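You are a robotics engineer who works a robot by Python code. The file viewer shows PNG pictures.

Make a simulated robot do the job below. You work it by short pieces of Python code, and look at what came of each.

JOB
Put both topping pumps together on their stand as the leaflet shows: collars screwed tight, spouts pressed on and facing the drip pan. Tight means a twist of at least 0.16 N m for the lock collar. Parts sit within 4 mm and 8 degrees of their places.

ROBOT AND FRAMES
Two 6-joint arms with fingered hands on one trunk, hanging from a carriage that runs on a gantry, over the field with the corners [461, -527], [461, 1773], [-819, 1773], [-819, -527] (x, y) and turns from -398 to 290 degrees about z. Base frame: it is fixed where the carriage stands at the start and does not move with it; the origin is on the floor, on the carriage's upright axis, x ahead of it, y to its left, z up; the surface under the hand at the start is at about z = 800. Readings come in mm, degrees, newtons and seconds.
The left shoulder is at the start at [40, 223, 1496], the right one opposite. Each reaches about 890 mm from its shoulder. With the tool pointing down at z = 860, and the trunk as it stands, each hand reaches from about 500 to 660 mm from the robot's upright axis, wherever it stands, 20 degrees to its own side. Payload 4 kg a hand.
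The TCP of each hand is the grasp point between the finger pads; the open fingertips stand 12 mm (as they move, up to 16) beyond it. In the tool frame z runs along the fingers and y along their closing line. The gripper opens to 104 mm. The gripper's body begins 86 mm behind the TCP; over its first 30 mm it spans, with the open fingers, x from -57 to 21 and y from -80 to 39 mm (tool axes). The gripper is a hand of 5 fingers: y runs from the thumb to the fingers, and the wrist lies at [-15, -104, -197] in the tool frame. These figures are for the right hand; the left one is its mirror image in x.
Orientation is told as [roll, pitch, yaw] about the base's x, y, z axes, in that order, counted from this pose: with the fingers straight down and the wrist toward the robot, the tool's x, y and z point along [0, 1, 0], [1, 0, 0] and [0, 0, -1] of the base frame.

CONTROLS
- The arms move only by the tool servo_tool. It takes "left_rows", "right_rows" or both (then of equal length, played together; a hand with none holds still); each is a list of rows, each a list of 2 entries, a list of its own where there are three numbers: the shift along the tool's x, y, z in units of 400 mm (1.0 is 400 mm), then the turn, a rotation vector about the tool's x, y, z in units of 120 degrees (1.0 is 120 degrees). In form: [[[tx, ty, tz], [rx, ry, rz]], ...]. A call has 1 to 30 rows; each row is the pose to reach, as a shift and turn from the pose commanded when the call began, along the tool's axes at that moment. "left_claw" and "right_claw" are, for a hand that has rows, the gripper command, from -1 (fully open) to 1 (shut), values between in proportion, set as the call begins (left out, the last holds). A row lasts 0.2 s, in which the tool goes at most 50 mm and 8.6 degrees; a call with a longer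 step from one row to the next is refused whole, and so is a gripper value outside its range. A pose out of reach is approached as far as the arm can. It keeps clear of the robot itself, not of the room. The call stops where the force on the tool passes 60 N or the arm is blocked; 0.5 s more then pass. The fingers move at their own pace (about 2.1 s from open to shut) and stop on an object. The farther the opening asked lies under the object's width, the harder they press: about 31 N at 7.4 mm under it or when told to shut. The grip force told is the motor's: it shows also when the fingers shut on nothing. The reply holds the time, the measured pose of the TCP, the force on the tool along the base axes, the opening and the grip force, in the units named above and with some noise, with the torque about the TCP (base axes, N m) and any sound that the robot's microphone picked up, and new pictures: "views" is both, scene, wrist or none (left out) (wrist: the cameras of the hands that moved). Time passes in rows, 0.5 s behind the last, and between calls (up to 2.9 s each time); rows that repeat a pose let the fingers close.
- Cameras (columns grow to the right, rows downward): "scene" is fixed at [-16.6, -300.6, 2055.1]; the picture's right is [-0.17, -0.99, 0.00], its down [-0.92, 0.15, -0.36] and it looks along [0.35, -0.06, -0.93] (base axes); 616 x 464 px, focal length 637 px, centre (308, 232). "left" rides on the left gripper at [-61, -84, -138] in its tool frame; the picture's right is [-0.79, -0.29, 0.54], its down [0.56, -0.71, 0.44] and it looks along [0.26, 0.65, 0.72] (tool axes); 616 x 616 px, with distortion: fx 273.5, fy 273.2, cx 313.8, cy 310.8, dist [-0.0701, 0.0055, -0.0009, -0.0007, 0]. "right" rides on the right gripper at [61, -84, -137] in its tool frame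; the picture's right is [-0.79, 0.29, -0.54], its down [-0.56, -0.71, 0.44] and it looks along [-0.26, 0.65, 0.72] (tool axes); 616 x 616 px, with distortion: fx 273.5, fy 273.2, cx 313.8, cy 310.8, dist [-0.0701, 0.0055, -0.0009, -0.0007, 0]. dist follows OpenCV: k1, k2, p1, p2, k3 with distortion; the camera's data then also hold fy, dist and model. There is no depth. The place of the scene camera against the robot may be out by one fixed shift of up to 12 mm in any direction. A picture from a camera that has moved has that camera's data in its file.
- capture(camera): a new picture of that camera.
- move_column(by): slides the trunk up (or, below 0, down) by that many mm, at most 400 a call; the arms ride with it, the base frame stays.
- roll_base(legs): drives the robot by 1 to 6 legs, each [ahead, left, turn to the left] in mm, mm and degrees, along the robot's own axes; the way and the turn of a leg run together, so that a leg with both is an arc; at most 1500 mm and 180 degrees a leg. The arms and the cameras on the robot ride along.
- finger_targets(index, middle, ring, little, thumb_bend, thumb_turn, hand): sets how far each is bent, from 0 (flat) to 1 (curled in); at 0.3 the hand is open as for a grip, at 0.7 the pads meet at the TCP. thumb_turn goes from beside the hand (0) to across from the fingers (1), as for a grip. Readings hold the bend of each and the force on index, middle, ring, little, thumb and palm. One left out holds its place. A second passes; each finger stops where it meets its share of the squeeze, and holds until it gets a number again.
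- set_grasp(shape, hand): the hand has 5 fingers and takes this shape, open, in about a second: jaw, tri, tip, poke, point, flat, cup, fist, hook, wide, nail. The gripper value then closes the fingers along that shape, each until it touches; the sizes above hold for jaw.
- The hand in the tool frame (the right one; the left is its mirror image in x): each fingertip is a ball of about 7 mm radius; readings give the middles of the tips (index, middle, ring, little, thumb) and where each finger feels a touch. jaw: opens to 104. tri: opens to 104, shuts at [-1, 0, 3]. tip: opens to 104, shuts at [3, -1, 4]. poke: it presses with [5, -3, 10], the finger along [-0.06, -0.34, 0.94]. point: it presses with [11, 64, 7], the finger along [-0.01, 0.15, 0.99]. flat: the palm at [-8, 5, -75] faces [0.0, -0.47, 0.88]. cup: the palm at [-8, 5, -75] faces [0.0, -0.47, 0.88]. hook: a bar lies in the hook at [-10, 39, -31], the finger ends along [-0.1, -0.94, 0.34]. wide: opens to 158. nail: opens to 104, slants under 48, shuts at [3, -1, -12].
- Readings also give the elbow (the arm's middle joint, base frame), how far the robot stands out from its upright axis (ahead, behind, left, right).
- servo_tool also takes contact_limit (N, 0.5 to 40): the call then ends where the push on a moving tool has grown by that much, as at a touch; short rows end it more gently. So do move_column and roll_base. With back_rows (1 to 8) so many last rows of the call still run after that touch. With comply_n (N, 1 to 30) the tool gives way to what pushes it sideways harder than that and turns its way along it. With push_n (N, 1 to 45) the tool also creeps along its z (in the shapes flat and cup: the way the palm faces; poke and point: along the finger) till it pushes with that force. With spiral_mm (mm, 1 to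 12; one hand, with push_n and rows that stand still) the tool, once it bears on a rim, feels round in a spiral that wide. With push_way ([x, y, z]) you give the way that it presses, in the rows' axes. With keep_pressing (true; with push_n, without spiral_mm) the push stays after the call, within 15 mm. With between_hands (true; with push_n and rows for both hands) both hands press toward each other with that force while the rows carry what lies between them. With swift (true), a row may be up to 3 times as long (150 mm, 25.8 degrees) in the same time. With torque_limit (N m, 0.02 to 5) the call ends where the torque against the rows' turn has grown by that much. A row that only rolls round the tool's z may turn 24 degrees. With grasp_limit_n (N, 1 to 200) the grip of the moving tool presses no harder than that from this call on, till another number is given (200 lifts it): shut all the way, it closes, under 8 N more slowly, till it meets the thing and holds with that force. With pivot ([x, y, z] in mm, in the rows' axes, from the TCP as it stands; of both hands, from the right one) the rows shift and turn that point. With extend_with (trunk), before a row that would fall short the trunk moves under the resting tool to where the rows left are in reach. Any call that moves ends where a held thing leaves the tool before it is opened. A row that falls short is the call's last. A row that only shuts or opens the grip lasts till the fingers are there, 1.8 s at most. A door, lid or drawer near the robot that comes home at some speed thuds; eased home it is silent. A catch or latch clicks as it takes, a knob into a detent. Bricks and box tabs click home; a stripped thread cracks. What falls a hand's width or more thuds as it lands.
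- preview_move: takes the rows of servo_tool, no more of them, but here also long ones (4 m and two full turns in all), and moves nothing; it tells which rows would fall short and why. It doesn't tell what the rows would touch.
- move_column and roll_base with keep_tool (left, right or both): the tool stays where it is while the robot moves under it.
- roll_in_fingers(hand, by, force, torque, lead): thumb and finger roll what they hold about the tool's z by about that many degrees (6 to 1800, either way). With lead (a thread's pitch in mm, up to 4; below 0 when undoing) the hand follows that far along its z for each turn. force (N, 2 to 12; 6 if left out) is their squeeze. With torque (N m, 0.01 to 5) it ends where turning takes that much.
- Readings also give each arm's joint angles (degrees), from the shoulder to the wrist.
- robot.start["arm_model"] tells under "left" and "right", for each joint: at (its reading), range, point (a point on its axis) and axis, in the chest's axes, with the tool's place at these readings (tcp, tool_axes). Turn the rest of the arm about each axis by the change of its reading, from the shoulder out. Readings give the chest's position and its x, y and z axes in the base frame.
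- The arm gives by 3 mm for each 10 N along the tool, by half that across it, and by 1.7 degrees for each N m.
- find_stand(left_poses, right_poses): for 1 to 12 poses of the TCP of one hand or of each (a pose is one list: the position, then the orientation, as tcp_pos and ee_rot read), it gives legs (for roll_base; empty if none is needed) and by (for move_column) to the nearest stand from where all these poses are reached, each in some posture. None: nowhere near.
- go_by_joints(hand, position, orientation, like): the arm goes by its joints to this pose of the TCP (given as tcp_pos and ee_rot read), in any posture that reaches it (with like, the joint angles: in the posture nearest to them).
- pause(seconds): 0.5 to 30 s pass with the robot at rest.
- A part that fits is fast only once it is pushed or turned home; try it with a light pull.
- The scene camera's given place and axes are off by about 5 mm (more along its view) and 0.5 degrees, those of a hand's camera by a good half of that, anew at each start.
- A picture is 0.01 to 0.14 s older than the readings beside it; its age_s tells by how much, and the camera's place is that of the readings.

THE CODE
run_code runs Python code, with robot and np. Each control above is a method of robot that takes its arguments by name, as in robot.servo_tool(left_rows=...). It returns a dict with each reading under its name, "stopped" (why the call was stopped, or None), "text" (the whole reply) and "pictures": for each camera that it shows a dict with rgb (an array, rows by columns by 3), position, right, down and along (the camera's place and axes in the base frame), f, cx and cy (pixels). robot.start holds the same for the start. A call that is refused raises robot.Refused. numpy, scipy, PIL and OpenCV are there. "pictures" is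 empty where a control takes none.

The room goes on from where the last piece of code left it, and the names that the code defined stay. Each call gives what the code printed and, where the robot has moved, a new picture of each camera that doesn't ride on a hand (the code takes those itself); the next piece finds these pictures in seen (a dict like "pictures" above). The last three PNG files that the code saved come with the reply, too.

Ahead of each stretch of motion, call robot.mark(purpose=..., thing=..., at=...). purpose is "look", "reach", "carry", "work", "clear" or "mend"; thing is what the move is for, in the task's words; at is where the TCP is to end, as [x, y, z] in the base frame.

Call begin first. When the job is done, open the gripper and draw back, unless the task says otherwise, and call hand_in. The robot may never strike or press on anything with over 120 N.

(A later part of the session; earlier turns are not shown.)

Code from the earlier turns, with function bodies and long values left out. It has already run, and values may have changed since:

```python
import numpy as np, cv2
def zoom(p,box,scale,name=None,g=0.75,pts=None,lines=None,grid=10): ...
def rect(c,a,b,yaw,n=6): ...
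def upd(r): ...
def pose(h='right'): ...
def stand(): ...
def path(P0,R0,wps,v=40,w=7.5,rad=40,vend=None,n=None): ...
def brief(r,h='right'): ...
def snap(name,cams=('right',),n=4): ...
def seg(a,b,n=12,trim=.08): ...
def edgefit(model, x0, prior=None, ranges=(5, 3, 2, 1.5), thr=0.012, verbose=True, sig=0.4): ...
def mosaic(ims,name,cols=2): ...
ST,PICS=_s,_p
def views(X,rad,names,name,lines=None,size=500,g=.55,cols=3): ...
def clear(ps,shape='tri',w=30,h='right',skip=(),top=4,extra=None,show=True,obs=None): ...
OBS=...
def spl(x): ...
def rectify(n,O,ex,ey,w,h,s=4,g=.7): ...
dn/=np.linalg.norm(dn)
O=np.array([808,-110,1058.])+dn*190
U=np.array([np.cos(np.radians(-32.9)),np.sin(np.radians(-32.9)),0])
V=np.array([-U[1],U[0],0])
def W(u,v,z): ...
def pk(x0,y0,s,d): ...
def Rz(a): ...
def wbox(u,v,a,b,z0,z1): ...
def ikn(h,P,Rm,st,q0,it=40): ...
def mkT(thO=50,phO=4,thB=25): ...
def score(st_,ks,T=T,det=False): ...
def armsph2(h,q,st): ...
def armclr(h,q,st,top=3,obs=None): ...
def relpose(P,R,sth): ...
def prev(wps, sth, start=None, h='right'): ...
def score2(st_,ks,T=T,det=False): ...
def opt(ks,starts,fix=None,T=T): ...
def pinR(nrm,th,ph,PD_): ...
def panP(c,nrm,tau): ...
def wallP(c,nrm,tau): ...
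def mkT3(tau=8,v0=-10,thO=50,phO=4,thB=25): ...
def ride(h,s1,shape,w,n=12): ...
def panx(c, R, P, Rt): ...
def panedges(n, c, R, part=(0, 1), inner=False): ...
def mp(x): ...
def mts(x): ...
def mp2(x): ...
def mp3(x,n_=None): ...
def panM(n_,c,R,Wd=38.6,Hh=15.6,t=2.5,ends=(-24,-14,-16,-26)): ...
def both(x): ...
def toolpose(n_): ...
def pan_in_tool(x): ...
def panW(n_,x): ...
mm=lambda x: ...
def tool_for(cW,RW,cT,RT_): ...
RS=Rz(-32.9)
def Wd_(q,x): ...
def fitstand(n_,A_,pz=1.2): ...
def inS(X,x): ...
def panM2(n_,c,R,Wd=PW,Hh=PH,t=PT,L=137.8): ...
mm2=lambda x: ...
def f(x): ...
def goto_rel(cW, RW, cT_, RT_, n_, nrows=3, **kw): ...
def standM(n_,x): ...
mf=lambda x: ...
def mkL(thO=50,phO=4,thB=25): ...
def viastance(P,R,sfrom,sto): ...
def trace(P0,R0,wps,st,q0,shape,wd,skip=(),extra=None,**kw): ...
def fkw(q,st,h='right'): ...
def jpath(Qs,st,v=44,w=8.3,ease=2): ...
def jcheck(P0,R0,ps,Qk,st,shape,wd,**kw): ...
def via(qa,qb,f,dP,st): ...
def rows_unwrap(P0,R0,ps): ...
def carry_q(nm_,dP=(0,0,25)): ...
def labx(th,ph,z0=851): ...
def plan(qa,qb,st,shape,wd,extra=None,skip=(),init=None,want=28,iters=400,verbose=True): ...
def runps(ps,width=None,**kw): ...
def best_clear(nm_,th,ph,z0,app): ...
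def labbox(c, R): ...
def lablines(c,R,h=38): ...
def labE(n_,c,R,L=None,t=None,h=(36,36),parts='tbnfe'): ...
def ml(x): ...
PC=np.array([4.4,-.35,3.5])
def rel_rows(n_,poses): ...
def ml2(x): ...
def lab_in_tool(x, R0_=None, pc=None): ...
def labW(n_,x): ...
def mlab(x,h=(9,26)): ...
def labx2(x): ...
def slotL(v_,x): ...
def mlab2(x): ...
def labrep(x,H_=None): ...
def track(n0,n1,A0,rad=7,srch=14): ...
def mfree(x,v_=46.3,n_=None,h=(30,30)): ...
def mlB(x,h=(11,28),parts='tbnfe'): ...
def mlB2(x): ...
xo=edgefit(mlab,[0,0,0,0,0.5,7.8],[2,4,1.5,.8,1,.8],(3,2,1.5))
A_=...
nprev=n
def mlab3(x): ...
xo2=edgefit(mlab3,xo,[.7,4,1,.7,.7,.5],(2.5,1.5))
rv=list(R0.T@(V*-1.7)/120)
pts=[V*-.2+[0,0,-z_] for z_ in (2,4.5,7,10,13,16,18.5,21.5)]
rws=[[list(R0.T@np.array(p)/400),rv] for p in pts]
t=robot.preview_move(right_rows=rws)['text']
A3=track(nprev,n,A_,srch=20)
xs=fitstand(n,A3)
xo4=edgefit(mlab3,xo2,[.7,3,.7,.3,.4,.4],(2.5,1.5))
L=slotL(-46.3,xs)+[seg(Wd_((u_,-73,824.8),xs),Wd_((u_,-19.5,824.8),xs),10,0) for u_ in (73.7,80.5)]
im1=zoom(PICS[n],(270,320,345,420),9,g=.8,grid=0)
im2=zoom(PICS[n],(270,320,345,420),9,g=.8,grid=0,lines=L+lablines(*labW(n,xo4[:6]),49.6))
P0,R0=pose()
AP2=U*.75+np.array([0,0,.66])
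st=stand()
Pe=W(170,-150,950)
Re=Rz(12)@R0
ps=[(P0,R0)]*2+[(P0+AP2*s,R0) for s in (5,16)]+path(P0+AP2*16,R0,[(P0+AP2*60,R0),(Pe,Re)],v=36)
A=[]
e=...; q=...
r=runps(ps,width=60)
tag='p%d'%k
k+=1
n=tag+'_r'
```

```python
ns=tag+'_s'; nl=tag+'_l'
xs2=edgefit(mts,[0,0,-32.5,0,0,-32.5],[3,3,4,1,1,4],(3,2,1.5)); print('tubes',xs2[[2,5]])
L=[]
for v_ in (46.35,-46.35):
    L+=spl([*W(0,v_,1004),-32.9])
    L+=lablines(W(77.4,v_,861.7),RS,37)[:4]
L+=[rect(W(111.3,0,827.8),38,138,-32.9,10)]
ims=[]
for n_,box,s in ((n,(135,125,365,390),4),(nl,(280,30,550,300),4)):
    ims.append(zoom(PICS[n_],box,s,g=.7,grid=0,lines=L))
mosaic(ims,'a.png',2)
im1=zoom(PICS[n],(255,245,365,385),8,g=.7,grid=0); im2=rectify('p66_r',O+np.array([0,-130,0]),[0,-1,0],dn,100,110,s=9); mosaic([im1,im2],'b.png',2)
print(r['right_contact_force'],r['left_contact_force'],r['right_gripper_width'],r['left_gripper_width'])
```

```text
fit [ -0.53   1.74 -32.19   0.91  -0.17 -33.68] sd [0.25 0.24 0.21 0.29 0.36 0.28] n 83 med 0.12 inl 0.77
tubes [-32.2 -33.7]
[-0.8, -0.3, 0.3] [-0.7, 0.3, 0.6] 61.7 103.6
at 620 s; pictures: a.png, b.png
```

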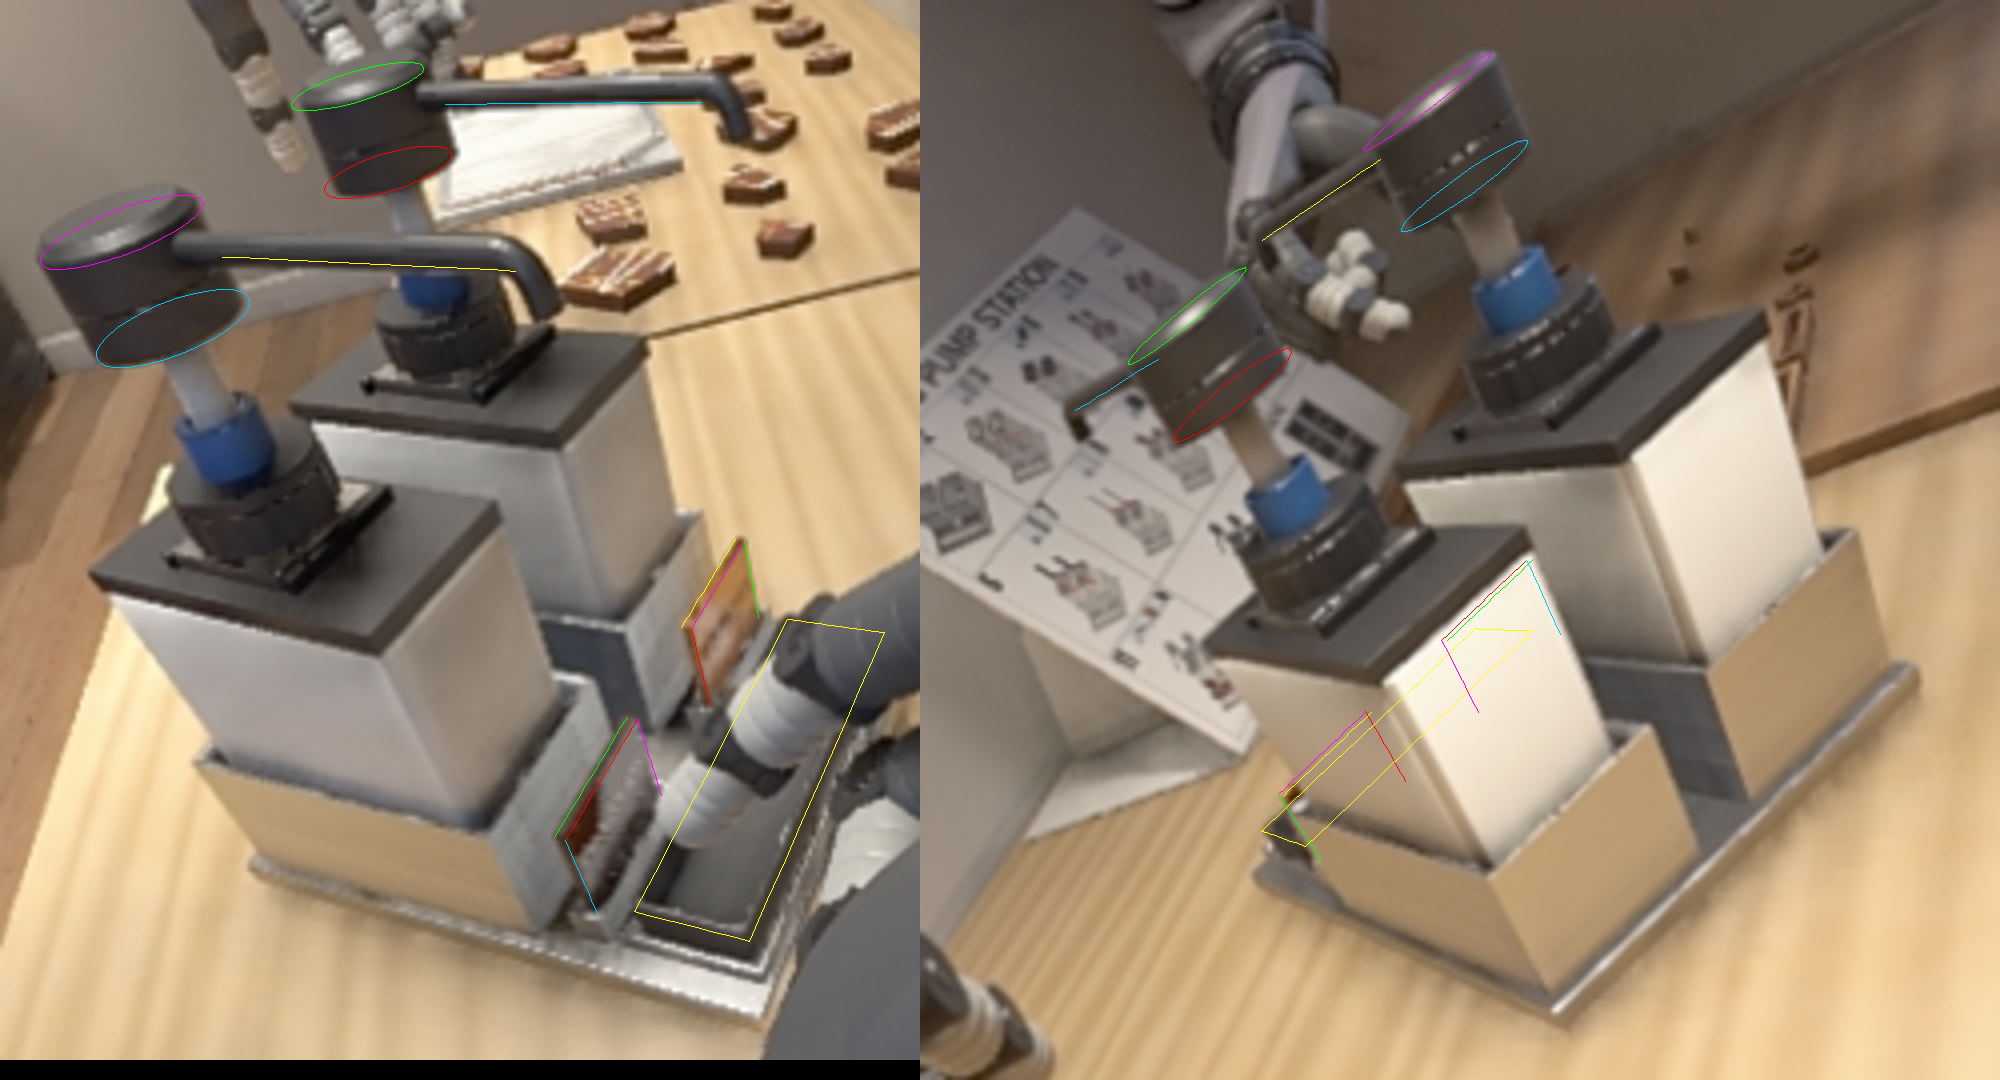

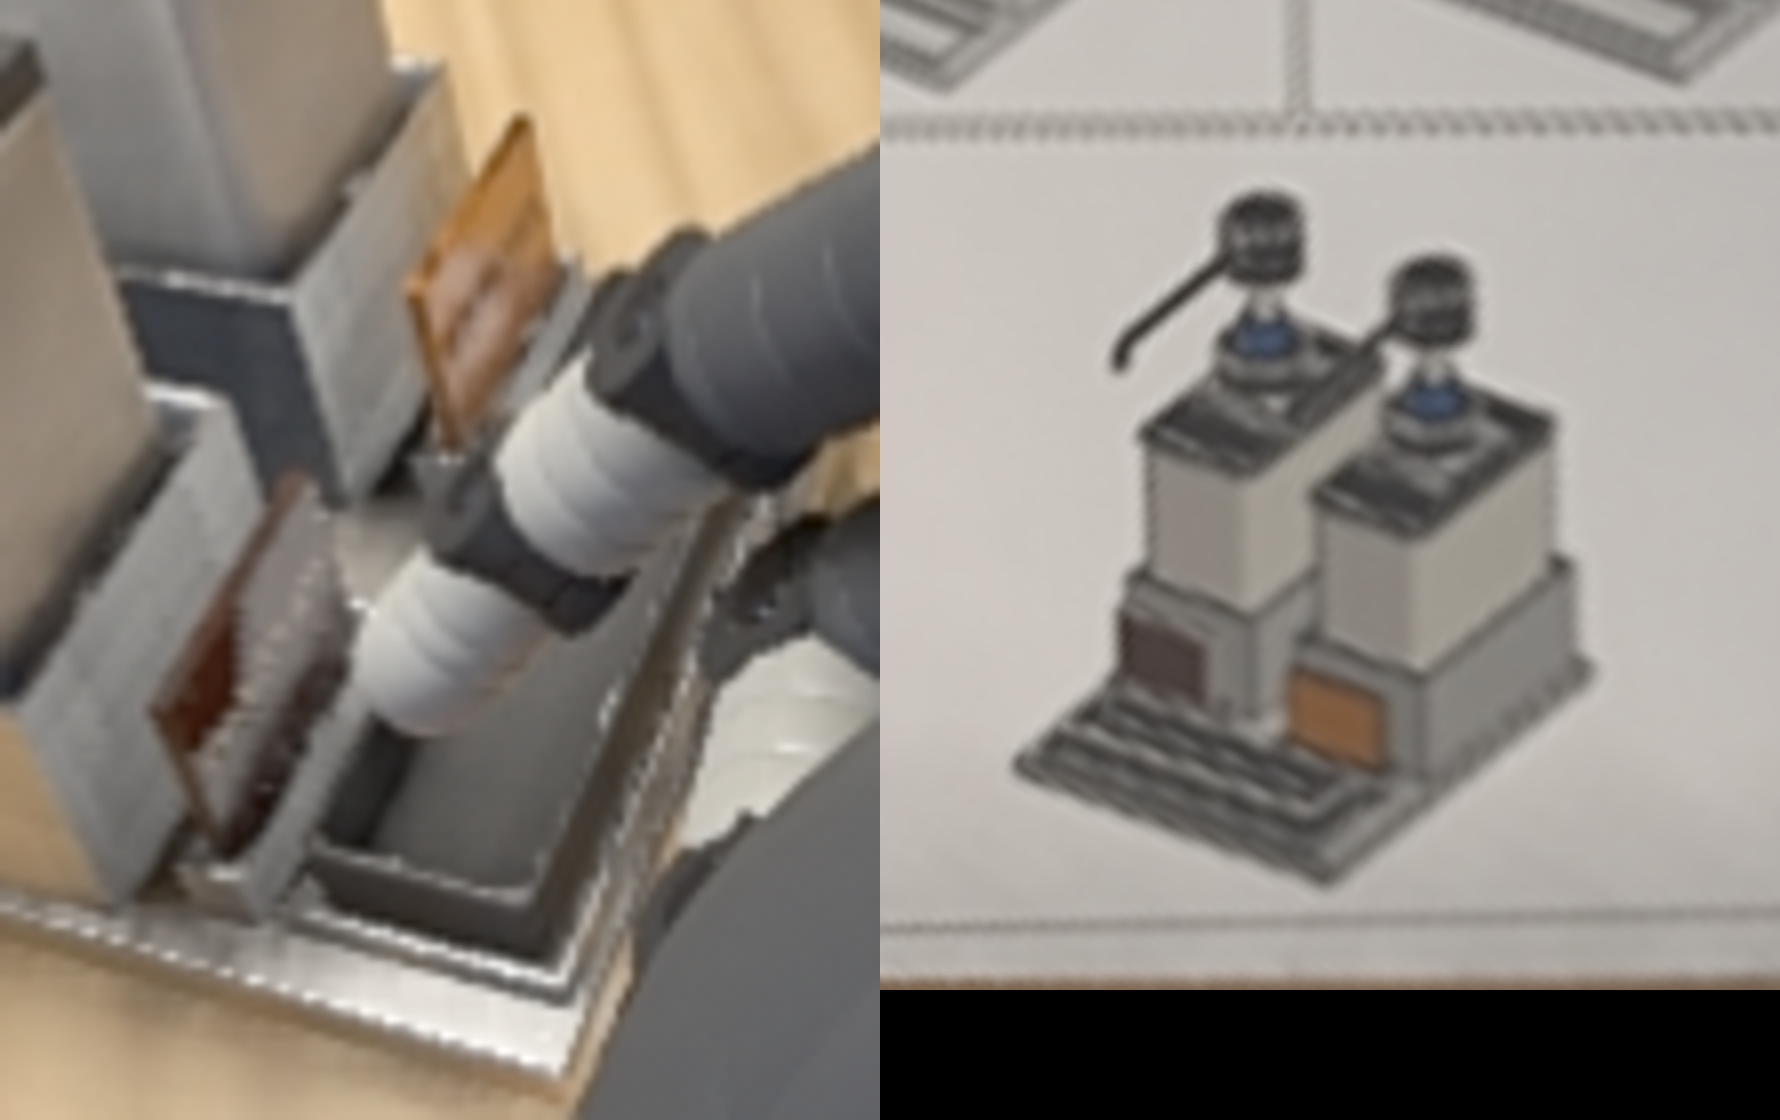

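Request:
hand_in()

```text
Handed in.
```

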